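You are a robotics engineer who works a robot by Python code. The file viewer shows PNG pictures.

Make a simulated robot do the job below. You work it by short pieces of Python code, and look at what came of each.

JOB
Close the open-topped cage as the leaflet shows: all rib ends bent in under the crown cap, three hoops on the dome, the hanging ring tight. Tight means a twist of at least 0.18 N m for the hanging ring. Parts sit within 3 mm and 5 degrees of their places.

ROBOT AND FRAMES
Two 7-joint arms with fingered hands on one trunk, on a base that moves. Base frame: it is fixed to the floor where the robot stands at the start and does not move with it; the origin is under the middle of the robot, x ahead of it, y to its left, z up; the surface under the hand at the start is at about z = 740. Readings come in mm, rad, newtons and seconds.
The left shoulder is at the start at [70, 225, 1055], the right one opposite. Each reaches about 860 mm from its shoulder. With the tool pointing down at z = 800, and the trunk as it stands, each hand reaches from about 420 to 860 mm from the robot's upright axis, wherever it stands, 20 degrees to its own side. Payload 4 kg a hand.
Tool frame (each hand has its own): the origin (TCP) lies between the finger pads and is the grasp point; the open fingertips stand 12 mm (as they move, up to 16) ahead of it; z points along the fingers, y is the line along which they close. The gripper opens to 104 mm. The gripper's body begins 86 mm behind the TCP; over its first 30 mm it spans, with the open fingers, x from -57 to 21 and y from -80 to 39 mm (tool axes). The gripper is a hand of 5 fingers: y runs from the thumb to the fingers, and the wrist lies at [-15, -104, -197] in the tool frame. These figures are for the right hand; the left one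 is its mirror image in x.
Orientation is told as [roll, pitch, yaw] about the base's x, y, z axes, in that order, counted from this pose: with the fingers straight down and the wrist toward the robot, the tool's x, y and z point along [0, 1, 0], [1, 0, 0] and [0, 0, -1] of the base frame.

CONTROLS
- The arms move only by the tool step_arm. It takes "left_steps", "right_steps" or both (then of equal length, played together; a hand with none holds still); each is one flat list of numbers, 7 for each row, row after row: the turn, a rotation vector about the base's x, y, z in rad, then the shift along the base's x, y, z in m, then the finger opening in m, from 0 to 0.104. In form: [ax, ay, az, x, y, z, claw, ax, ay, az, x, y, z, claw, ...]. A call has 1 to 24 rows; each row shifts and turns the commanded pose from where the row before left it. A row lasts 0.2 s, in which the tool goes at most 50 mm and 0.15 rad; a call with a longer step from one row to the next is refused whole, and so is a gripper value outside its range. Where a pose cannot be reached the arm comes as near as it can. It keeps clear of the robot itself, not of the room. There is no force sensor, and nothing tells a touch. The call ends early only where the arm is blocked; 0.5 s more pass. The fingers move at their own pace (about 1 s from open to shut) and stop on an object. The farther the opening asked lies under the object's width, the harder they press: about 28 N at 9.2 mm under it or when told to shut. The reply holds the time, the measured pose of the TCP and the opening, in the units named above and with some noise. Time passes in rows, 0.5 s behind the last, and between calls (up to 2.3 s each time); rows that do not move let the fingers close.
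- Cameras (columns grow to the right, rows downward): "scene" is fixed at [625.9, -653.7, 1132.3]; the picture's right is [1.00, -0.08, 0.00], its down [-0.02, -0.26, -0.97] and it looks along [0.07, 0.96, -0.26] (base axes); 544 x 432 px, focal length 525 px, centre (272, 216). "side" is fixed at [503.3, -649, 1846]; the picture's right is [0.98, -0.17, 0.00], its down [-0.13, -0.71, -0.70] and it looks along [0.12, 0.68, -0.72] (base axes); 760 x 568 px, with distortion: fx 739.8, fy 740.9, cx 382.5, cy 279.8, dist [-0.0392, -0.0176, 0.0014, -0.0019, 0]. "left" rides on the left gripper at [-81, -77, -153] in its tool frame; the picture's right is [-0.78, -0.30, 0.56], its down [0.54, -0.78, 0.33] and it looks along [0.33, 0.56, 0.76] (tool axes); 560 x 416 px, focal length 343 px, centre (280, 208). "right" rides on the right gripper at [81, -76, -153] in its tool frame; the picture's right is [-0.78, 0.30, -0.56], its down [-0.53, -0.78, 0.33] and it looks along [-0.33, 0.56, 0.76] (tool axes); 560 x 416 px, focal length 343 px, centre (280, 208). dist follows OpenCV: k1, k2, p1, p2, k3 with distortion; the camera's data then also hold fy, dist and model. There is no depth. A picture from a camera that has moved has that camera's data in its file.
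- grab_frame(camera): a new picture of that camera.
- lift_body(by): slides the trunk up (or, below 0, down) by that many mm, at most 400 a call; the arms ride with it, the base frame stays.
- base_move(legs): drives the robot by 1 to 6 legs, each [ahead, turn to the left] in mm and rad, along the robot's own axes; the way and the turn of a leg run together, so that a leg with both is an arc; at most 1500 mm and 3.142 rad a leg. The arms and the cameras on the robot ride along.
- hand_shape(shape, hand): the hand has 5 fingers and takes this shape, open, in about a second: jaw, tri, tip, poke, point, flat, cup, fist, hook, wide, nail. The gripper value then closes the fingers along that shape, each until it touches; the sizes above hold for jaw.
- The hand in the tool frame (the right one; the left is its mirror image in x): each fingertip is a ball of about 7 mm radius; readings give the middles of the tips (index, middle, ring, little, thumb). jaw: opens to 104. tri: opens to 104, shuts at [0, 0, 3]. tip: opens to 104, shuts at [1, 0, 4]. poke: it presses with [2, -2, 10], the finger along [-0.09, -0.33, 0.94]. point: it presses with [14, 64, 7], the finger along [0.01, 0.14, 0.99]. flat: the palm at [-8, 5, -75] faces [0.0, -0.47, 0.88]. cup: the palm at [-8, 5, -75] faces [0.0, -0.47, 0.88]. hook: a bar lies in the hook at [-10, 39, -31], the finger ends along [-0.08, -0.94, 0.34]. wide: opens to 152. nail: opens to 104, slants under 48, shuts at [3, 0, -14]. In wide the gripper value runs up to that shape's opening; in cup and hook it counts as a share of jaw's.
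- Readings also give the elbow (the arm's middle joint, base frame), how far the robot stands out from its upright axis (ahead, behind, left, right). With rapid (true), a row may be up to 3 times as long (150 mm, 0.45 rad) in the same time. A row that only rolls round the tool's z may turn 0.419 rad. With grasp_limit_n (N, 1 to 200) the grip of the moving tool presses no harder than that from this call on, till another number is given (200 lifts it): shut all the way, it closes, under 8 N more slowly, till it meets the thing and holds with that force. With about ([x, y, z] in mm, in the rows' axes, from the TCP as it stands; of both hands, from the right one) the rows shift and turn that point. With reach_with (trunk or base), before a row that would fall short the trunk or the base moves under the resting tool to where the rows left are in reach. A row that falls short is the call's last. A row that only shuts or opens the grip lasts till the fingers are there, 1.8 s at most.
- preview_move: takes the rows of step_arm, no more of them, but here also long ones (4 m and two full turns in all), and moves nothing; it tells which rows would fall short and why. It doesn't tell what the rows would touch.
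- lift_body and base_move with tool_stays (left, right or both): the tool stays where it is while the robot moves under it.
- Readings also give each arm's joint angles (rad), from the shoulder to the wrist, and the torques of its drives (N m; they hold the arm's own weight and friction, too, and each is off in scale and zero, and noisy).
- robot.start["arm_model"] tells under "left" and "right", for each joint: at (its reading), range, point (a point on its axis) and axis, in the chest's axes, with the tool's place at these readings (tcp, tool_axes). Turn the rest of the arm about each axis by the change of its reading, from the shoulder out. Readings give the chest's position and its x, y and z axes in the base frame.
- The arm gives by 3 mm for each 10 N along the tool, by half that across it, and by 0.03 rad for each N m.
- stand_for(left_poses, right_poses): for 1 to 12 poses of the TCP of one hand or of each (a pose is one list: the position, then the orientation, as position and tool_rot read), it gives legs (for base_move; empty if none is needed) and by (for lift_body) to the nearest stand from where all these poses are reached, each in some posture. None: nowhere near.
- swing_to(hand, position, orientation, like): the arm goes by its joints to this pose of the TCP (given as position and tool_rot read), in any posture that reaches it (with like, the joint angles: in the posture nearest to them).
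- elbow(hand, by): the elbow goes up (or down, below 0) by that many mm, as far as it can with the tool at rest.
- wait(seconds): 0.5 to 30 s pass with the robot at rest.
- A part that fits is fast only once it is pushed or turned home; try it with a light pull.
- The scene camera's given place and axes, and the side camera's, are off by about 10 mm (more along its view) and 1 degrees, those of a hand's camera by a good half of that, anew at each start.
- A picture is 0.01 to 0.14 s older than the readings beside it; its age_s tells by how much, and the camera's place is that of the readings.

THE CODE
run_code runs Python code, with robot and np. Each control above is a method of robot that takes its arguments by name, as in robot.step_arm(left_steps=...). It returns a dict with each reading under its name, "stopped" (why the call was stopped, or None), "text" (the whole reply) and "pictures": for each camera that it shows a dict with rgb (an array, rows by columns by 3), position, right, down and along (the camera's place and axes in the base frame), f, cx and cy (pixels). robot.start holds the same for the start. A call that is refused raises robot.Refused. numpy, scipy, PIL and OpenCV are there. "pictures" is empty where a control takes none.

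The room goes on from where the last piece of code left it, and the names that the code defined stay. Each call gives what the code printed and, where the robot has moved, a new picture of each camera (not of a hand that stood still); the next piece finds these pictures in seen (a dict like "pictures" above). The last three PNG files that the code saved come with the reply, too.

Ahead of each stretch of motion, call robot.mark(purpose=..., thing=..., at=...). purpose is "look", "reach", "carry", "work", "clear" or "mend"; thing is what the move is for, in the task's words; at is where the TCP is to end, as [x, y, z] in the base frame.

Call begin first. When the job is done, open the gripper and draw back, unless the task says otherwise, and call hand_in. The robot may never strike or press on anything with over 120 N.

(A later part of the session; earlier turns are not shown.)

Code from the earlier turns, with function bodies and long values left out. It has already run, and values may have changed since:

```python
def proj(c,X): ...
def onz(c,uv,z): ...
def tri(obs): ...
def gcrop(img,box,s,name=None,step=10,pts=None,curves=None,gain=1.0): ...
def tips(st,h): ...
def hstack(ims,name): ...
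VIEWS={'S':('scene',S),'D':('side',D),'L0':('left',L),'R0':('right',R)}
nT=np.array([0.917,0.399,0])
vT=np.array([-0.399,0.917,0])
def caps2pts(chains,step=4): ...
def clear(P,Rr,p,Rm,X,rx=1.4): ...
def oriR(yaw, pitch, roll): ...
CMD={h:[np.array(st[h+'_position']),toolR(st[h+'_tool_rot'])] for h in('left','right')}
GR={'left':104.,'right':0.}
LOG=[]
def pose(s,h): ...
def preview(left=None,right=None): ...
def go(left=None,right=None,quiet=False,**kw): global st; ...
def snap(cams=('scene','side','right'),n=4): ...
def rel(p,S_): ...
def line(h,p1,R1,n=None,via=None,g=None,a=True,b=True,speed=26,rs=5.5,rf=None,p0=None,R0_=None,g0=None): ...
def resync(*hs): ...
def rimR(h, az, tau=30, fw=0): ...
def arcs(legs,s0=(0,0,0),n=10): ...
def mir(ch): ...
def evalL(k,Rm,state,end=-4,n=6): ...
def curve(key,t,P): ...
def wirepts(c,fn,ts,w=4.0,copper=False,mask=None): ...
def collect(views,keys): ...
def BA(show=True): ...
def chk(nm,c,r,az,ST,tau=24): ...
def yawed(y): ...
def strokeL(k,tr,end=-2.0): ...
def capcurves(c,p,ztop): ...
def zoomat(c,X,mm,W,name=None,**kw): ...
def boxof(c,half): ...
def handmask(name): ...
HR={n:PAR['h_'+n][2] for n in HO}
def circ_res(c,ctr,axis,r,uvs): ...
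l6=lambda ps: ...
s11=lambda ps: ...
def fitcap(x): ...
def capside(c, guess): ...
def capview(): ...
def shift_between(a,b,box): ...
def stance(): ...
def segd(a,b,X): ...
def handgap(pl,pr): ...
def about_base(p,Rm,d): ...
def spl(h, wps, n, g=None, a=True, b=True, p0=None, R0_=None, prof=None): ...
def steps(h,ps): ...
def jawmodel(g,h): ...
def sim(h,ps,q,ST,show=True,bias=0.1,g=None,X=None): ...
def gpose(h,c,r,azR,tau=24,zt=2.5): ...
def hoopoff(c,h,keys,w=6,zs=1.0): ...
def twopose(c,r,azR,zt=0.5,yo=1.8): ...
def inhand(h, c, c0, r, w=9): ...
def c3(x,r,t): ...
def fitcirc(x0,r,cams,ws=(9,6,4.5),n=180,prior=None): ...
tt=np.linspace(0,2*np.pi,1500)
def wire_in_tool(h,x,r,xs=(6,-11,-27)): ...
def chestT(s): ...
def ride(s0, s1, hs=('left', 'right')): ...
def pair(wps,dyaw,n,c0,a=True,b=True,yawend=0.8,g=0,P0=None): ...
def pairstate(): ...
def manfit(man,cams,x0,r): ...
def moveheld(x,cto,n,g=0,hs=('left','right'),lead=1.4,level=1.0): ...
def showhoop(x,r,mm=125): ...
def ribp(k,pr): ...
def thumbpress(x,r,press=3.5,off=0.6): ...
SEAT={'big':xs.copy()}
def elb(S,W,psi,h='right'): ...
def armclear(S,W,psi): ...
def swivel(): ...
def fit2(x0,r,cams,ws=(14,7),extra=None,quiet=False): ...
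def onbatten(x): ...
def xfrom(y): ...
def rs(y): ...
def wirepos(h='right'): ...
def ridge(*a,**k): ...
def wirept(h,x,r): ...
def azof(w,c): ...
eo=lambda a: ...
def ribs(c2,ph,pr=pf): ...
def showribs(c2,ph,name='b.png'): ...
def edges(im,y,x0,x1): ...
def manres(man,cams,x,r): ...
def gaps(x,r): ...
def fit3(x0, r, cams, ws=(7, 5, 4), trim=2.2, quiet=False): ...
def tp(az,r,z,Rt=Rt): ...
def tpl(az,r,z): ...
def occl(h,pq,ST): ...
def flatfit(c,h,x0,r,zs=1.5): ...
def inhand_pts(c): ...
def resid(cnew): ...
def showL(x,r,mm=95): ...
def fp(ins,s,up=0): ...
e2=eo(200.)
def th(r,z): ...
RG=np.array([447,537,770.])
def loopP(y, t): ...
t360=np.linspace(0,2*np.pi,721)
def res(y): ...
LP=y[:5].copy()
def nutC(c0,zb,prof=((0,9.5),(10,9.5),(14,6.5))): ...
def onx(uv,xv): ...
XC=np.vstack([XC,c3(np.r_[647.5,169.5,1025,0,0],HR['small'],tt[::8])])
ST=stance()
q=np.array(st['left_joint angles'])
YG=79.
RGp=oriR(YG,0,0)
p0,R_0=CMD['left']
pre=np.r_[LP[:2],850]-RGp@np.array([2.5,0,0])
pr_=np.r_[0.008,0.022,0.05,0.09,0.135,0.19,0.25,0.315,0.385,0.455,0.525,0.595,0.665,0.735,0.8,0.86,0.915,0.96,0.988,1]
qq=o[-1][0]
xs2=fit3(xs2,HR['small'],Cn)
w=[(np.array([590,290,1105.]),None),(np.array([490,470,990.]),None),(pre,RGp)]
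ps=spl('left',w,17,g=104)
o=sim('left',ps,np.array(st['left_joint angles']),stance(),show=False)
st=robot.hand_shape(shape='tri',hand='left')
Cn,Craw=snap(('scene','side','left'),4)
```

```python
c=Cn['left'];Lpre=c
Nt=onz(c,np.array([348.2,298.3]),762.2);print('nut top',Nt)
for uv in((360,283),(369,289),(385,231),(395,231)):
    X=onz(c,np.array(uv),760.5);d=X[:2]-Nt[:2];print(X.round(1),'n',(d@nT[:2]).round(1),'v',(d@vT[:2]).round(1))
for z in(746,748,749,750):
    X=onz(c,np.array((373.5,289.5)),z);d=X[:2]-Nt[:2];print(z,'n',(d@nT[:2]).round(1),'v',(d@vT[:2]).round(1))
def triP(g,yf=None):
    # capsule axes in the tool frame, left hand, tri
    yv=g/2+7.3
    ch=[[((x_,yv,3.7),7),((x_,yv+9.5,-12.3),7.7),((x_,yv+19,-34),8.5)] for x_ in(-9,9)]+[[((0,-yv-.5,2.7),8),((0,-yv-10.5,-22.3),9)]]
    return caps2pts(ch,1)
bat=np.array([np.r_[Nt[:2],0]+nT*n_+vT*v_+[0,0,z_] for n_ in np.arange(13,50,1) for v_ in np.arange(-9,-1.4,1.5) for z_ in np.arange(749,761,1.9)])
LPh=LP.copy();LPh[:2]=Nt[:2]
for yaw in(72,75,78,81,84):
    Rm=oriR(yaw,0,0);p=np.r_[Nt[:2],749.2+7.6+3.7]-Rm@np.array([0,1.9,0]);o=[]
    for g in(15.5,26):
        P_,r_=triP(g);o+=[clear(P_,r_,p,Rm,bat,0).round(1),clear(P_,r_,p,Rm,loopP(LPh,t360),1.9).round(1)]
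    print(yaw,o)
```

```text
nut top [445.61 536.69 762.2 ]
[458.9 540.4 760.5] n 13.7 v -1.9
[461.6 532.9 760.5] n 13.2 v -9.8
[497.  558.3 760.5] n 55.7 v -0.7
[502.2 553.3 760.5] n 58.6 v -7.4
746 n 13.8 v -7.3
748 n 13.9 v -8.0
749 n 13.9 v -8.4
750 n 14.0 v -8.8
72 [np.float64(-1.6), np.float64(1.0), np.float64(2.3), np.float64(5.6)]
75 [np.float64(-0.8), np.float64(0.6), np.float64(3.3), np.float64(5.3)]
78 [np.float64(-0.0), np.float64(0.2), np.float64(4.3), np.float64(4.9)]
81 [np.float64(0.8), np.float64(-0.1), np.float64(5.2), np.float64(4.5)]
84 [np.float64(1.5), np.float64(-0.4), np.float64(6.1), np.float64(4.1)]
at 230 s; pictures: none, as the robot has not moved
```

```python
YG=80.5;RGp=oriR(YG,0,0)
pg=np.r_[Nt[:2],749.2+7.6+3.7]-RGp@np.array([0,1.9,0])-0.3*nT
pa,Ra=pose(st,'left');off=CMD['left'][0]-pa;print(off,pg)
go(left=line('left',pg+off+[0,0,9],RGp,n=6,g=42))
print(st['left_fingertips'],tips(st,'left').round(1))
Cn,Craw=snap(('scene','side','left'),4)
def ringcurves(c,LP_,zb):return [proj(c,loopP(LP_,t360[::15]))]+[proj(c,n_) for n_ in nutC(LP_,zb,((0,9),(9,9),(13,6.6)))]
zoomat(Cn['left'],RG,45,1000,'a.png',step=5,curves=ringcurves(Cn['left'],LPh,749.2),pts=proj(Cn['left'],tips(st,'left')[[0,1,4]]),gain=1.4)
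hstack([zoomat(Cn[k],RG,45,800,step=5,curves=ringcurves(Cn[k],LP,749.2),pts=proj(Cn[k],tips(st,'left')[[0,1,4]]),gain=1.4) for k in('scene','side')],'b.png')
```

```text
[-0.84  2.91  2.2 ] [445.02 534.7  760.5 ]
left t 231.9 pos [444.1 534.6 771.8] err [-0.09 -3.01  0.1 ] rot err [ 0.08  0.1  -0.23] grip 41.6 
   q [1.288, 0.639, -1.984, 1.864, 0.688, -1.578, 2.428] tau [15.11, 0.76, 5.6, 1.3, -0.48, -0.57, 0.03]
[[-9.1, 28.6, 5.1], [8.8, 27.0, 4.2], [26.2, -7.1, -56.9], [36.5, -7.8, -62.7], [-0.1, -27.7, 3.4]] [[457.9 561.3 766.7]
 [440.  562.7 767.6]
 [417.2 532.  828.7]
 [406.9 533.  834.6]
 [439.5 507.3 768.4]]
box (206, 185, 378, 357) scale 6
box (134, 211, 174, 251) scale 20
box (236, 221, 280, 265) scale 18
at 232 s; pictures: scene, left, side, a.png, b.png
```

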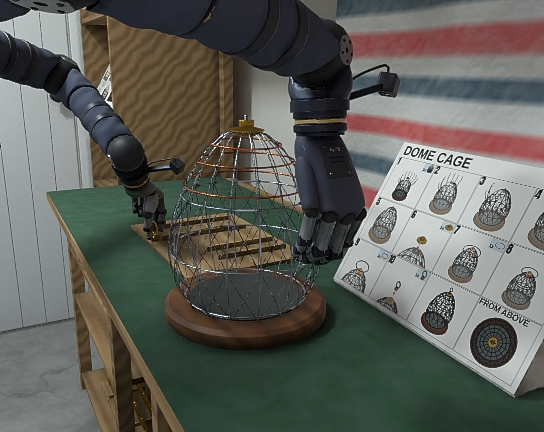

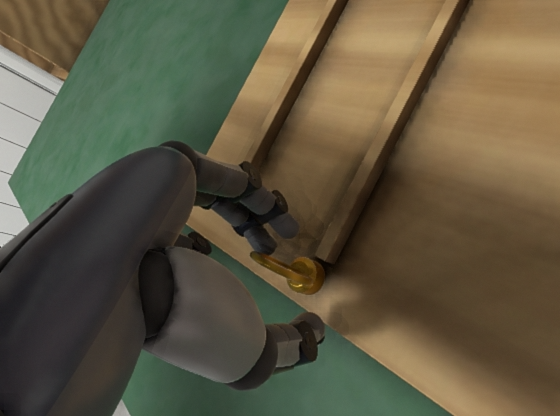

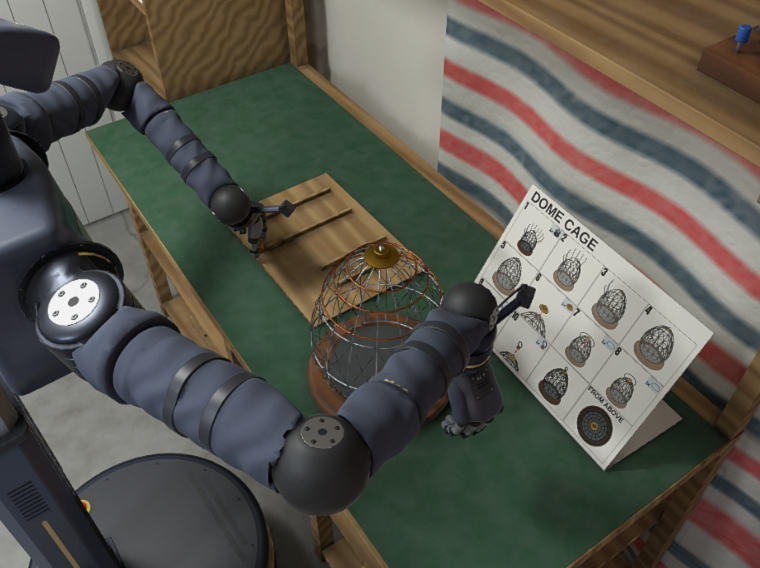

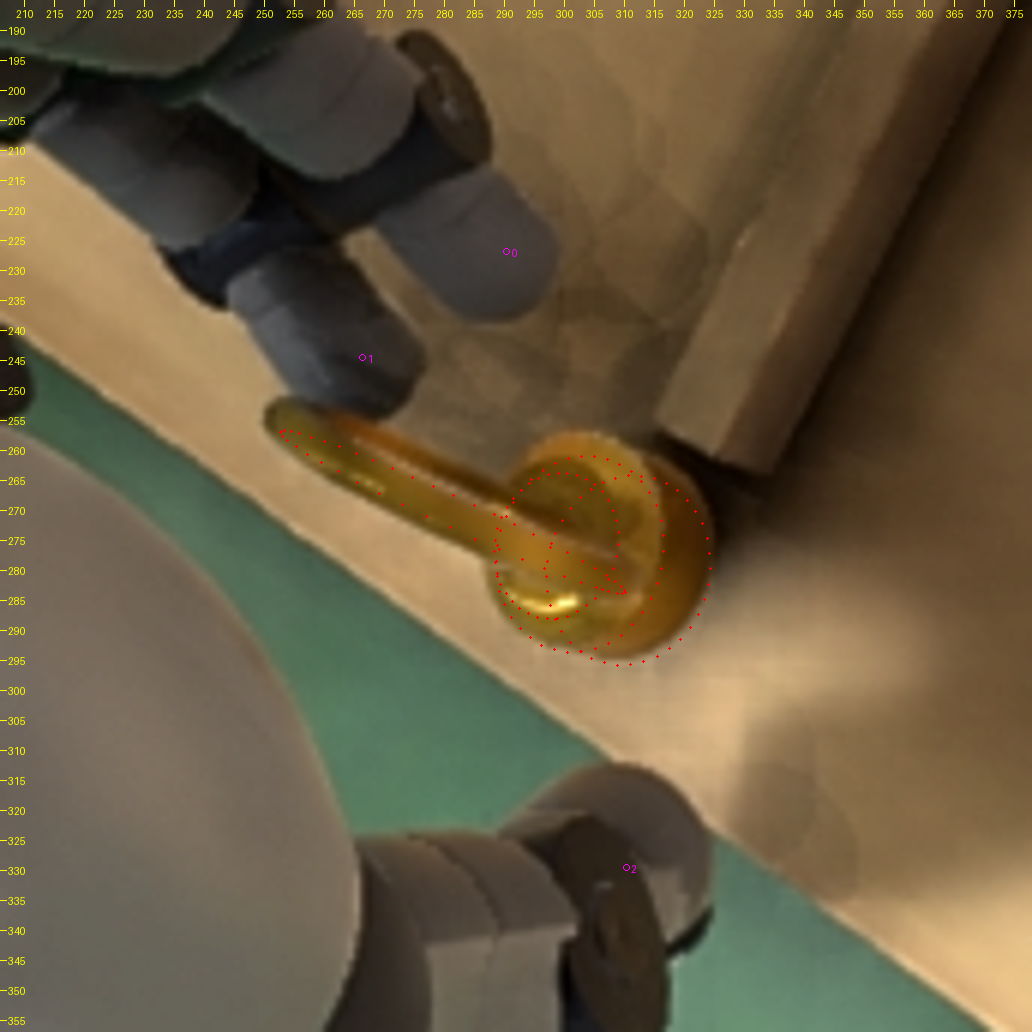

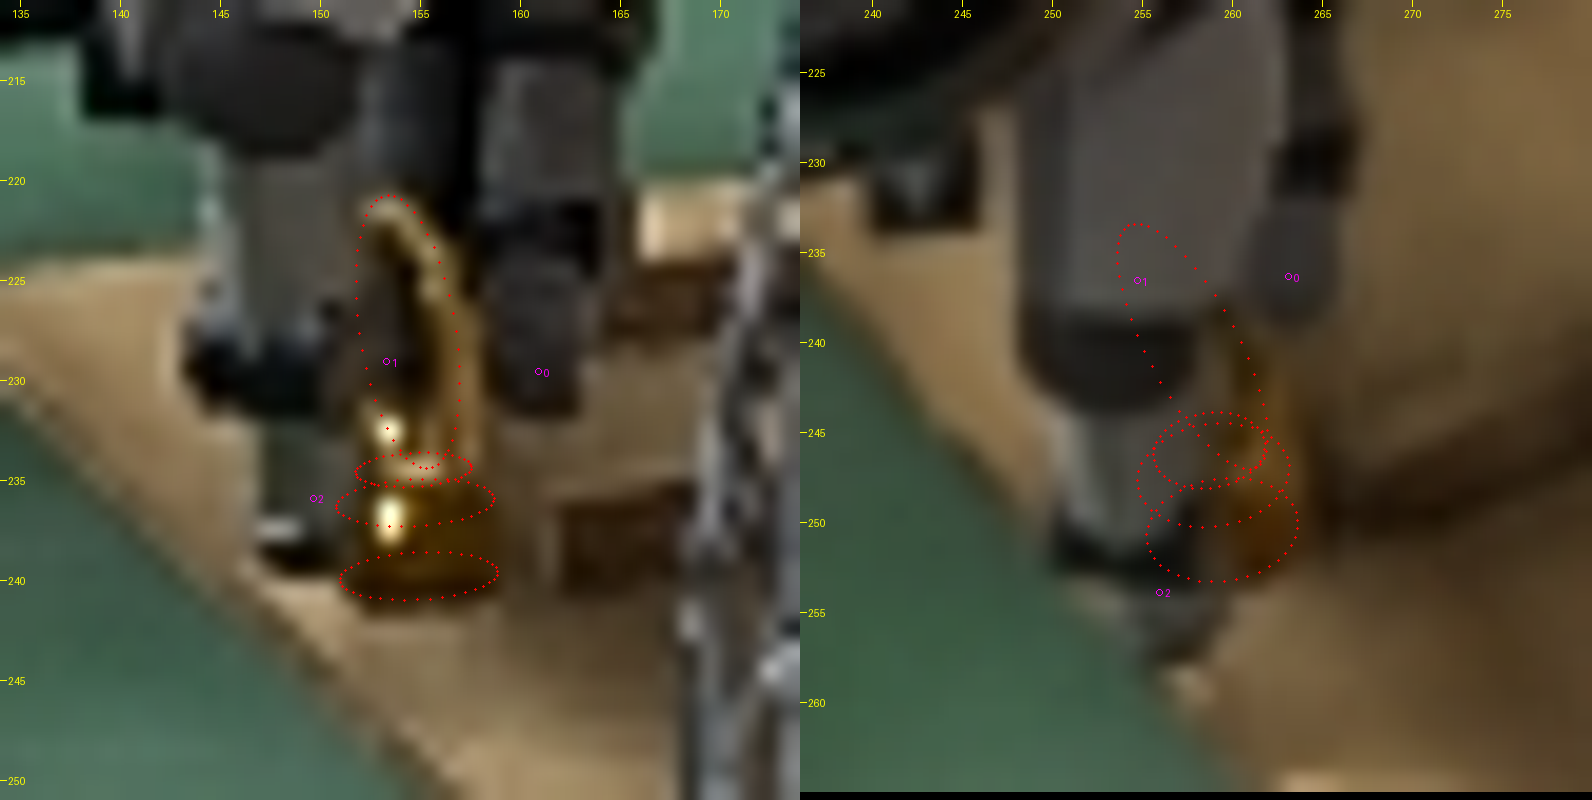

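```python
c=Cn['left'];Lnear=c
print(tri([(c,np.array([299.2,273.2])),(Lpre,np.array([348.2,298.3]))]))
Nt2=onz(c,np.array([299.2,273.2]),762.2);print(Nt2)
for uv in((315,256.5),(326,261.5)):
    X=onz(c,np.array(uv),760.5);d=X[:2]-Nt2[:2];print(X.round(1),'n',(d@nT[:2]).round(1),'v',(d@vT[:2]).round(1))
print(tri([(c,np.array([334.5,264])),(Lpre,np.array([373.5,289.5]))]),tri([(c,np.array([315,256.5])),(Lpre,np.array([360,283]))]))
LPh[:2]=Nt2[:2]
NP=((0,9.7),(9,9.7),(13.2,6.8))
def ringcurves(c,LP_,zb):return [proj(c,loopP(LP_,t360[::15]))]+[proj(c,n_) for n_ in nutC(LP_,zb,NP)]
zoomat(c,np.r_[Nt2[:2],760],25,1000,'a.png',step=5,curves=ringcurves(c,LPh,749),gain=1.7)
pa,Ra=pose(st,'left');print('nut in tool',Ra.T@(Nt2-pa))
```

```text
(array([446.56, 536.65, 763.42]), [array([-0.5,  1.3]), array([ 0.3, -0.9])])
[446.7  537.69 762.2 ]
[458.9 540.1 760.5] n 12.2 v -2.6
[462.6 533.6 760.5] n 13.0 v -10.1
(array([462.02, 535.01, 748.19]), [array([-0.4,  0.8]), array([ 0.3, -0.6])]) (array([458.58, 540.89, 759.16]), [array([ 0.1, -0.2]), array([-0. ,  0.1])])
box (255, 227, 347, 319) scale 11
nut in tool [-2.06  3.47  9.6 ]
at 232 s; pictures: a.png
```

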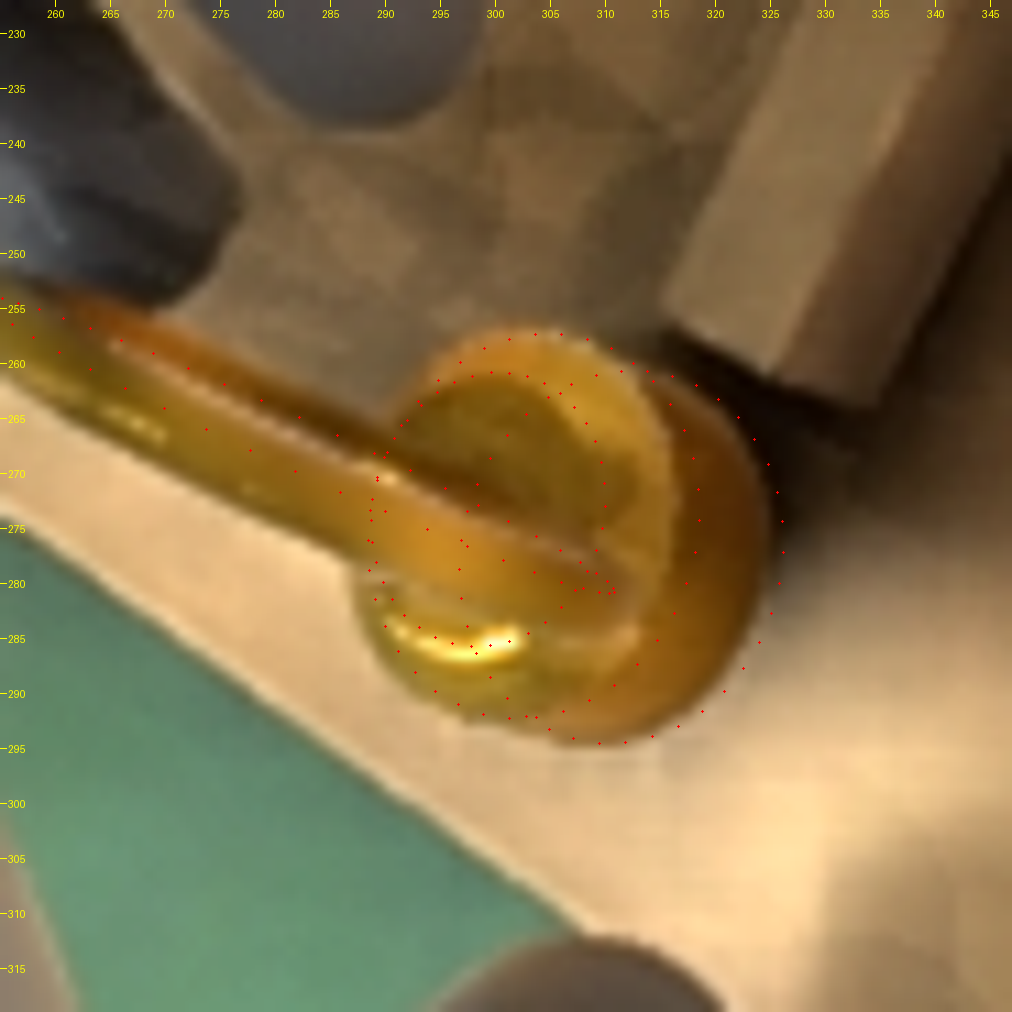

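```python
pa,Ra=pose(st,'left');off=CMD['left'][0]-pa
pg=np.array([445.6,535.9,760.0])
go(left=line('left',pg+off,RGp,n=3,g=30))
print(st['left_fingertips'],tips(st,'left').round(1))
Cn,Craw=snap(('scene','side','left'),4)
NP=((0,10),(9.5,10),(12.8,7));LPh[:2]=[446.4,537.3]
zoomat(Cn['left'],RG,40,1000,'a.png',step=5,curves=ringcurves(Cn['left'],LPh,748.6),pts=proj(Cn['left'],tips(st,'left')[[0,1,4]]),gain=1.7)
hstack([zoomat(Cn[k],RG,45,800,step=5,curves=ringcurves(Cn[k],LP,748.6),pts=proj(Cn[k],tips(st,'left')[[0,1,4]]),gain=1.6) for k in('scene','side')],'b.png')
```

```text
left t 232.8 pos [446.  536.5 761.4] err [ 0.31 -2.41  1.5 ] rot err [ 0.08  0.1  -0.29] grip 30.4 
   q [1.265, 0.63, -1.988, 1.829, 0.67, -1.553, 2.424] tau [14.33, 0.92, 5.32, 1.31, -0.28, -0.42, 0.02]
[[-9.7, 21.2, 4.0], [9.2, 22.6, 4.4], [25.5, -6.8, -54.2], [37.6, -8.2, -61.9], [0.2, -23.5, 3.7]] [[459.2 555.7 757.4]
 [440.8 560.3 757. ]
 [419.8 534.1 815.6]
 [407.7 534.7 823.4]
 [441.8 513.4 757.7]]
box (199, 190, 359, 350) scale 6
box (134, 211, 174, 251) scale 20
box (236, 221, 280, 265) scale 18
at 233 s; pictures: scene, left, side, a.png, b.png
```

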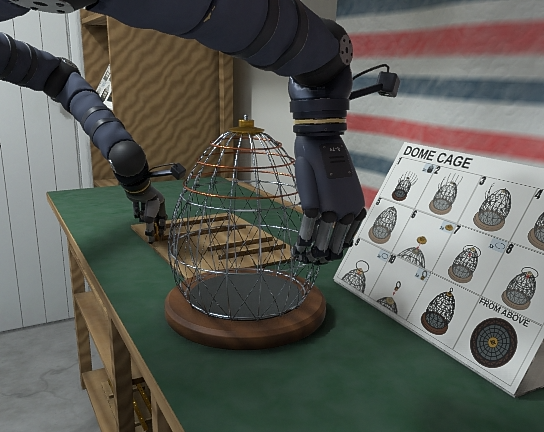

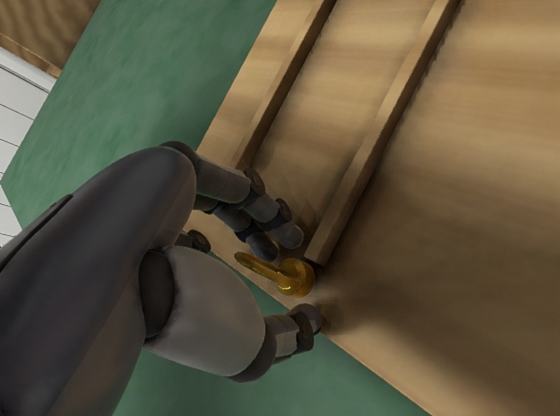

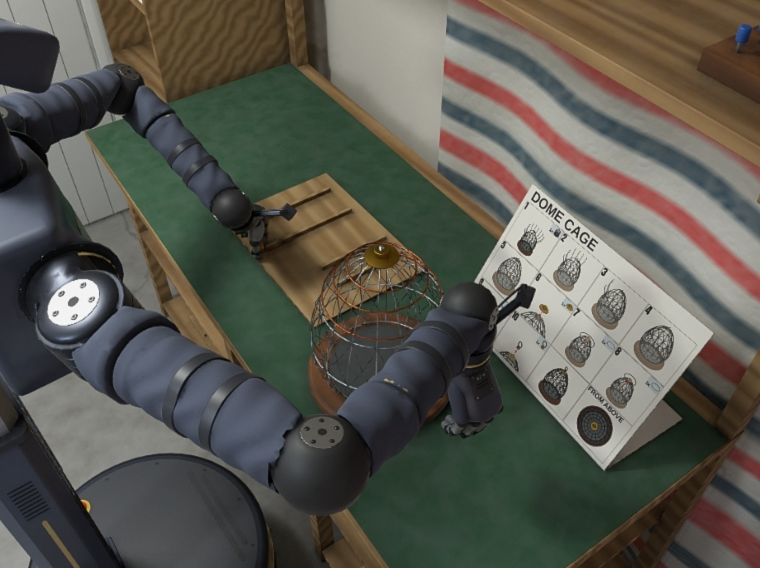

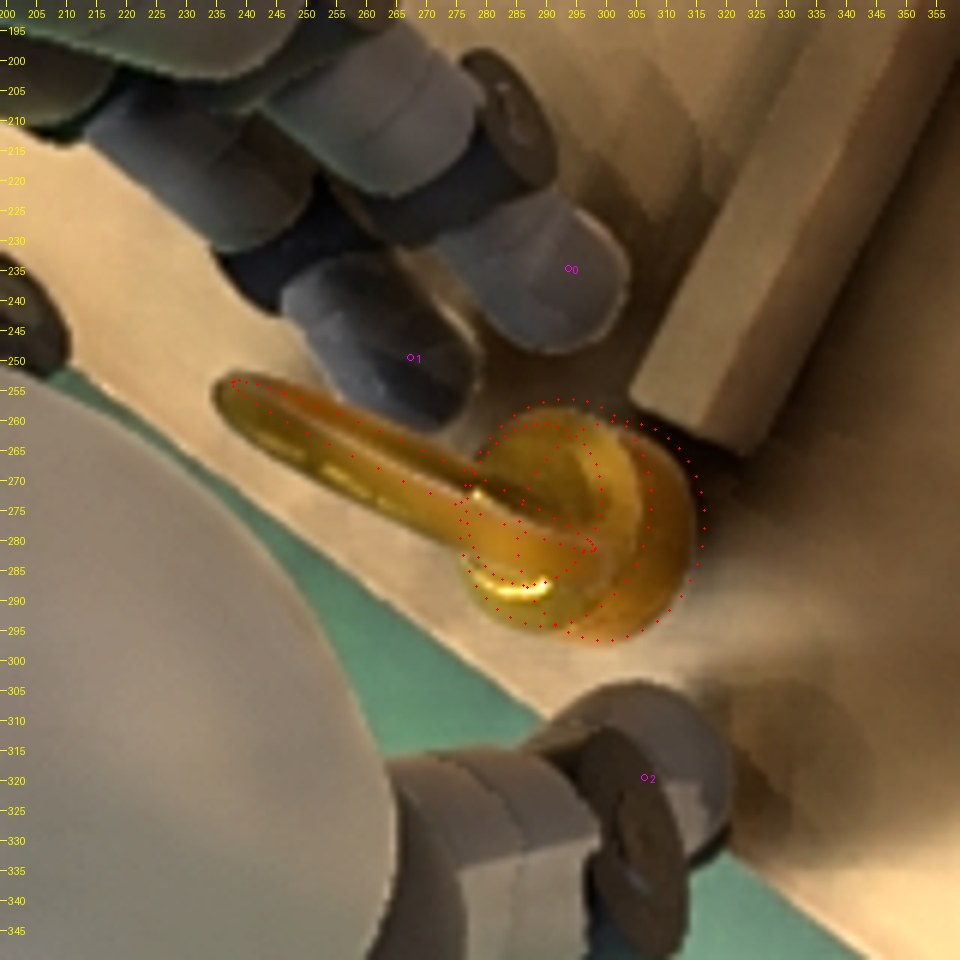

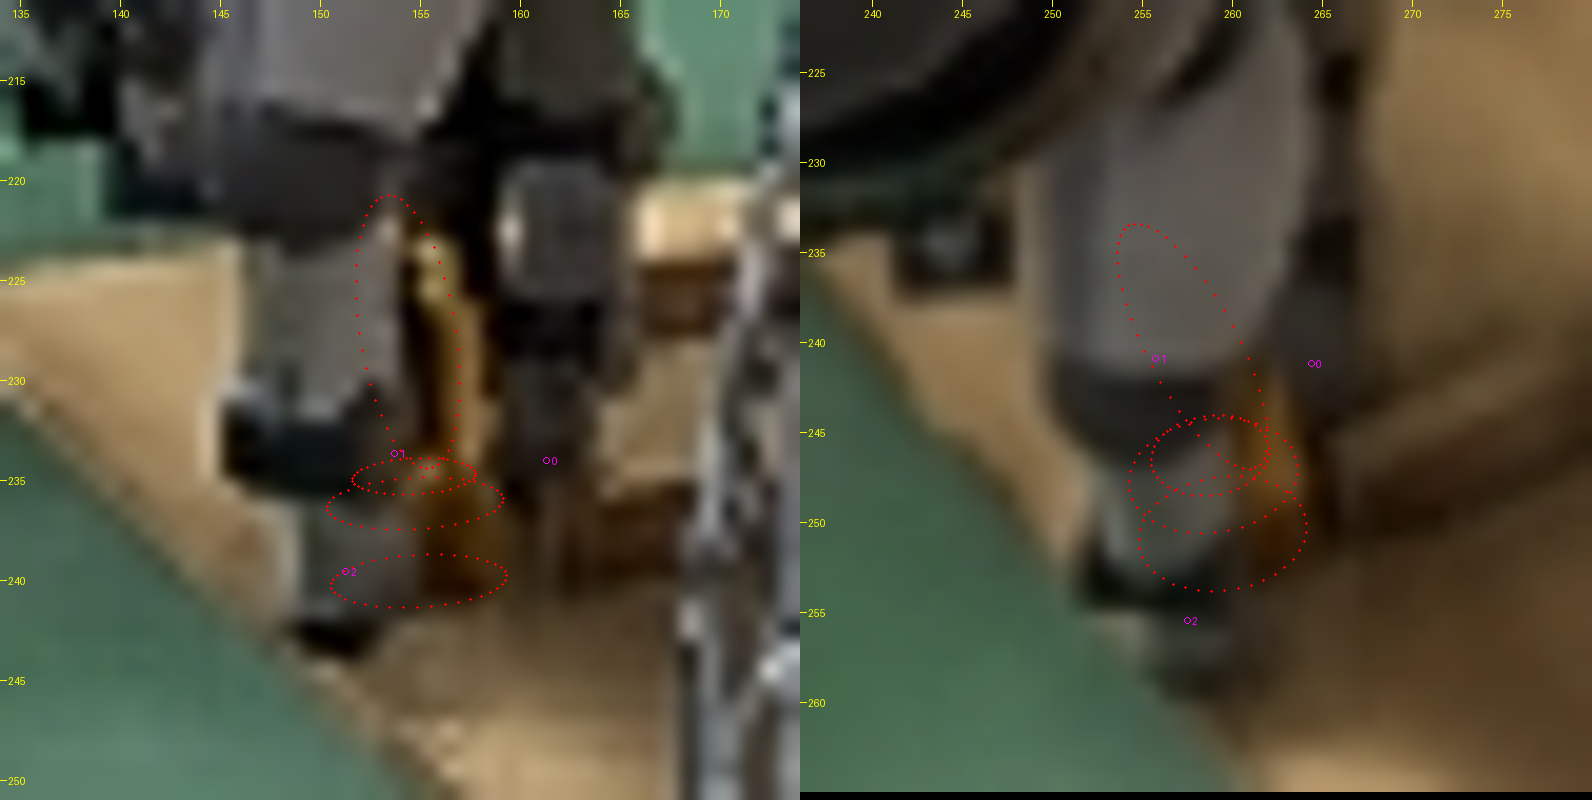

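```python
p,Rm=CMD['left']
go(left=[(p+[-0.3,-0.3,-0.8],Rm,24),(p+[-0.3,-0.3,-0.8],Rm,0),(p+[-0.3,-0.3,-0.8],Rm,0)],grasp_limit_n=8)
print(st['left_fingertips'],tips(st,'left').round(1))
Cn,Craw=snap(('scene','side','left'),4)
zoomat(Cn['left'],RG,40,1000,'a.png',step=5,curves=ringcurves(Cn['left'],LPh,748.6),pts=proj(Cn['left'],tips(st,'left')[[0,1,4]]),gain=1.7)
hstack([zoomat(Cn[k],RG,45,800,step=5,curves=ringcurves(Cn[k],LP,748.6),pts=proj(Cn[k],tips(st,'left')[[0,1,4]]),gain=1.6) for k in('scene','side')],'b.png')
```

```text
left t 234.2 pos [445.5 537.3 758.4] err [ 0.11 -1.31 -0.7 ] rot err [ 0.26 -0.16 -0.23] grip 19.1 
   q [1.264, 0.632, -1.99, 1.829, 0.663, -1.555, 2.429] tau [13.88, -0.58, 5.23, 1.89, -0.19, -0.26, 0.05]
[[-7.8, 16.0, 3.7], [9.2, 15.5, 2.9], [24.6, -5.9, -63.9], [35.1, -6.3, -68.7], [-0.6, -12.1, 1.5]] [[455.9 551.8 754.8]
 [439.1 554.1 755.6]
 [420.1 535.3 822.2]
 [409.6 536.7 827. ]
 [444.1 525.3 756.8]]
box (199, 191, 359, 351) scale 6
box (134, 211, 174, 251) scale 20
box (236, 221, 280, 265) scale 18
at 234 s; pictures: scene, left, side, a.png, b.png
```

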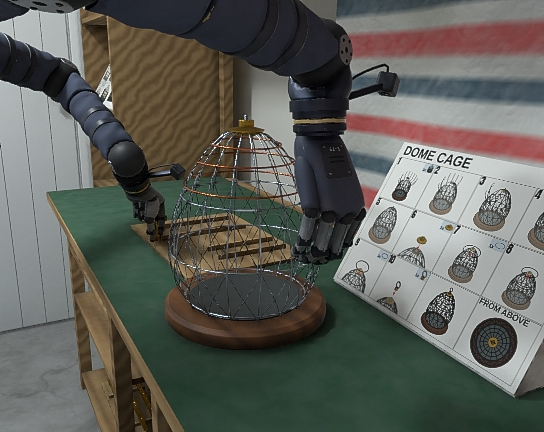

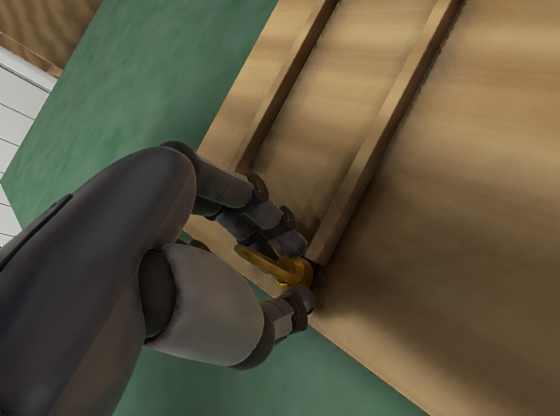

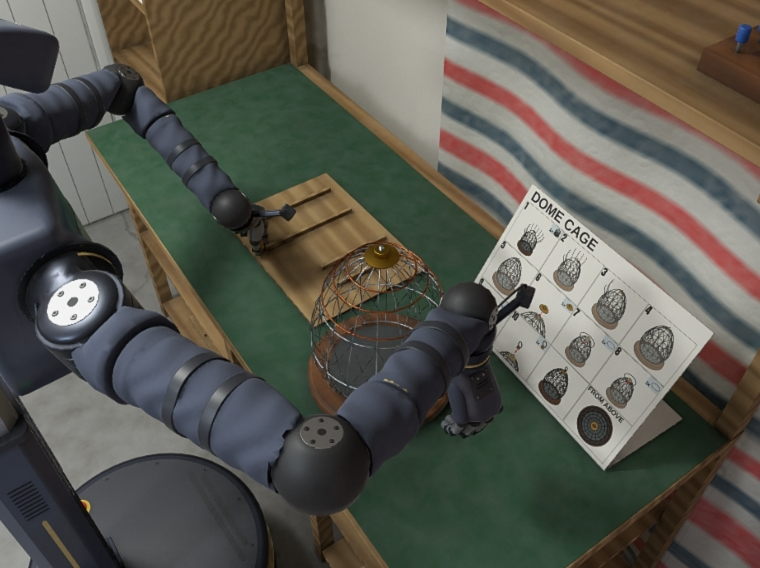

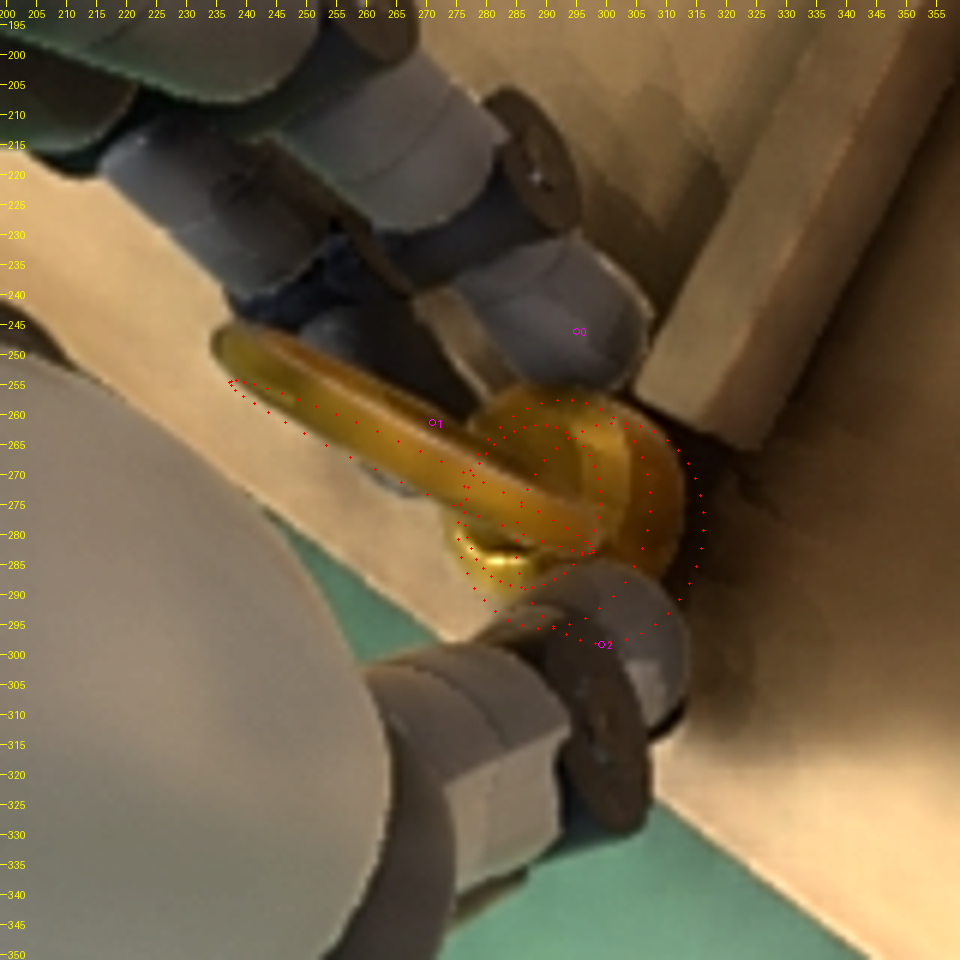

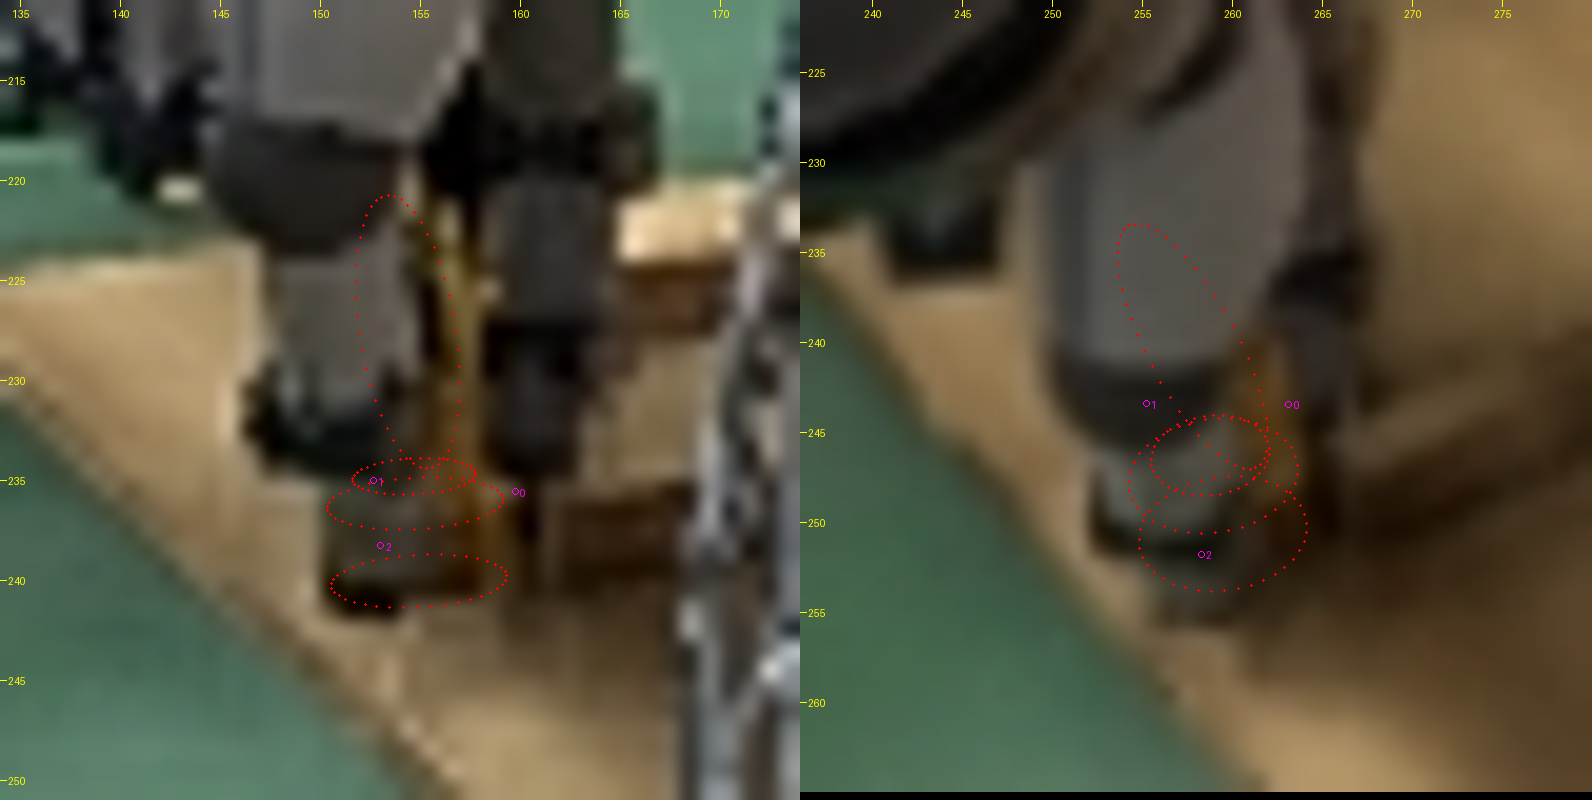

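```python
Lgrip0=Cn['left'];sg0=st
robot.mark(purpose='carry',thing='hanging ring',at=[647,168,1074])
p,Rm=CMD['left']
go(left=[(p+[-0.5,0,3],Rm,0),(p+[-1,0,10],Rm,0),(p+[-1,0,22],Rm,0),(p+[-1,0,35],Rm,0)])
print(st['left_fingertips'],tips(st,'left').round(1))
Cn,Craw=snap(('scene','side','left'),6)
hstack([gcrop(c_['rgb'],(215,215,335,335),7,None,step=5,gain=1.7) for c_ in(Lgrip0,Cn['left'])],'a.png')
hstack([zoomat(Cn[k],RG+[0,0,35],45,800,step=5,pts=proj(Cn[k],tips(st,'left')[[0,1,4]]),gain=1.8) for k in('scene','side')],'b.png')
```

```text
left t 235.5 pos [443.3 537.  793.6] err [-1.09 -1.61 -0.5 ] rot err [ 0.23 -0.04 -0.23] grip 15.7 
   q [1.332, 0.667, -1.974, 1.918, 0.716, -1.609, 2.416] tau [15.88, 0.66, 6.31, 1.62, -0.34, -0.8, -0.01]
[[-9.3, 14.6, 3.2], [9.6, 13.6, 4.2], [25.4, -4.6, -65.1], [36.7, -5.7, -70.2], [-0.6, -12.1, 1.5]] [[454.9 549.8 790.5]
 [436.1 552.  789.5]
 [417.4 536.5 858.7]
 [406.1 537.3 863.8]
 [441.8 525.  792.1]]
box (134, 196, 174, 236) scale 20
box (234, 209, 278, 253) scale 18
at 235 s; pictures: scene, left, side, a.png, b.png
```

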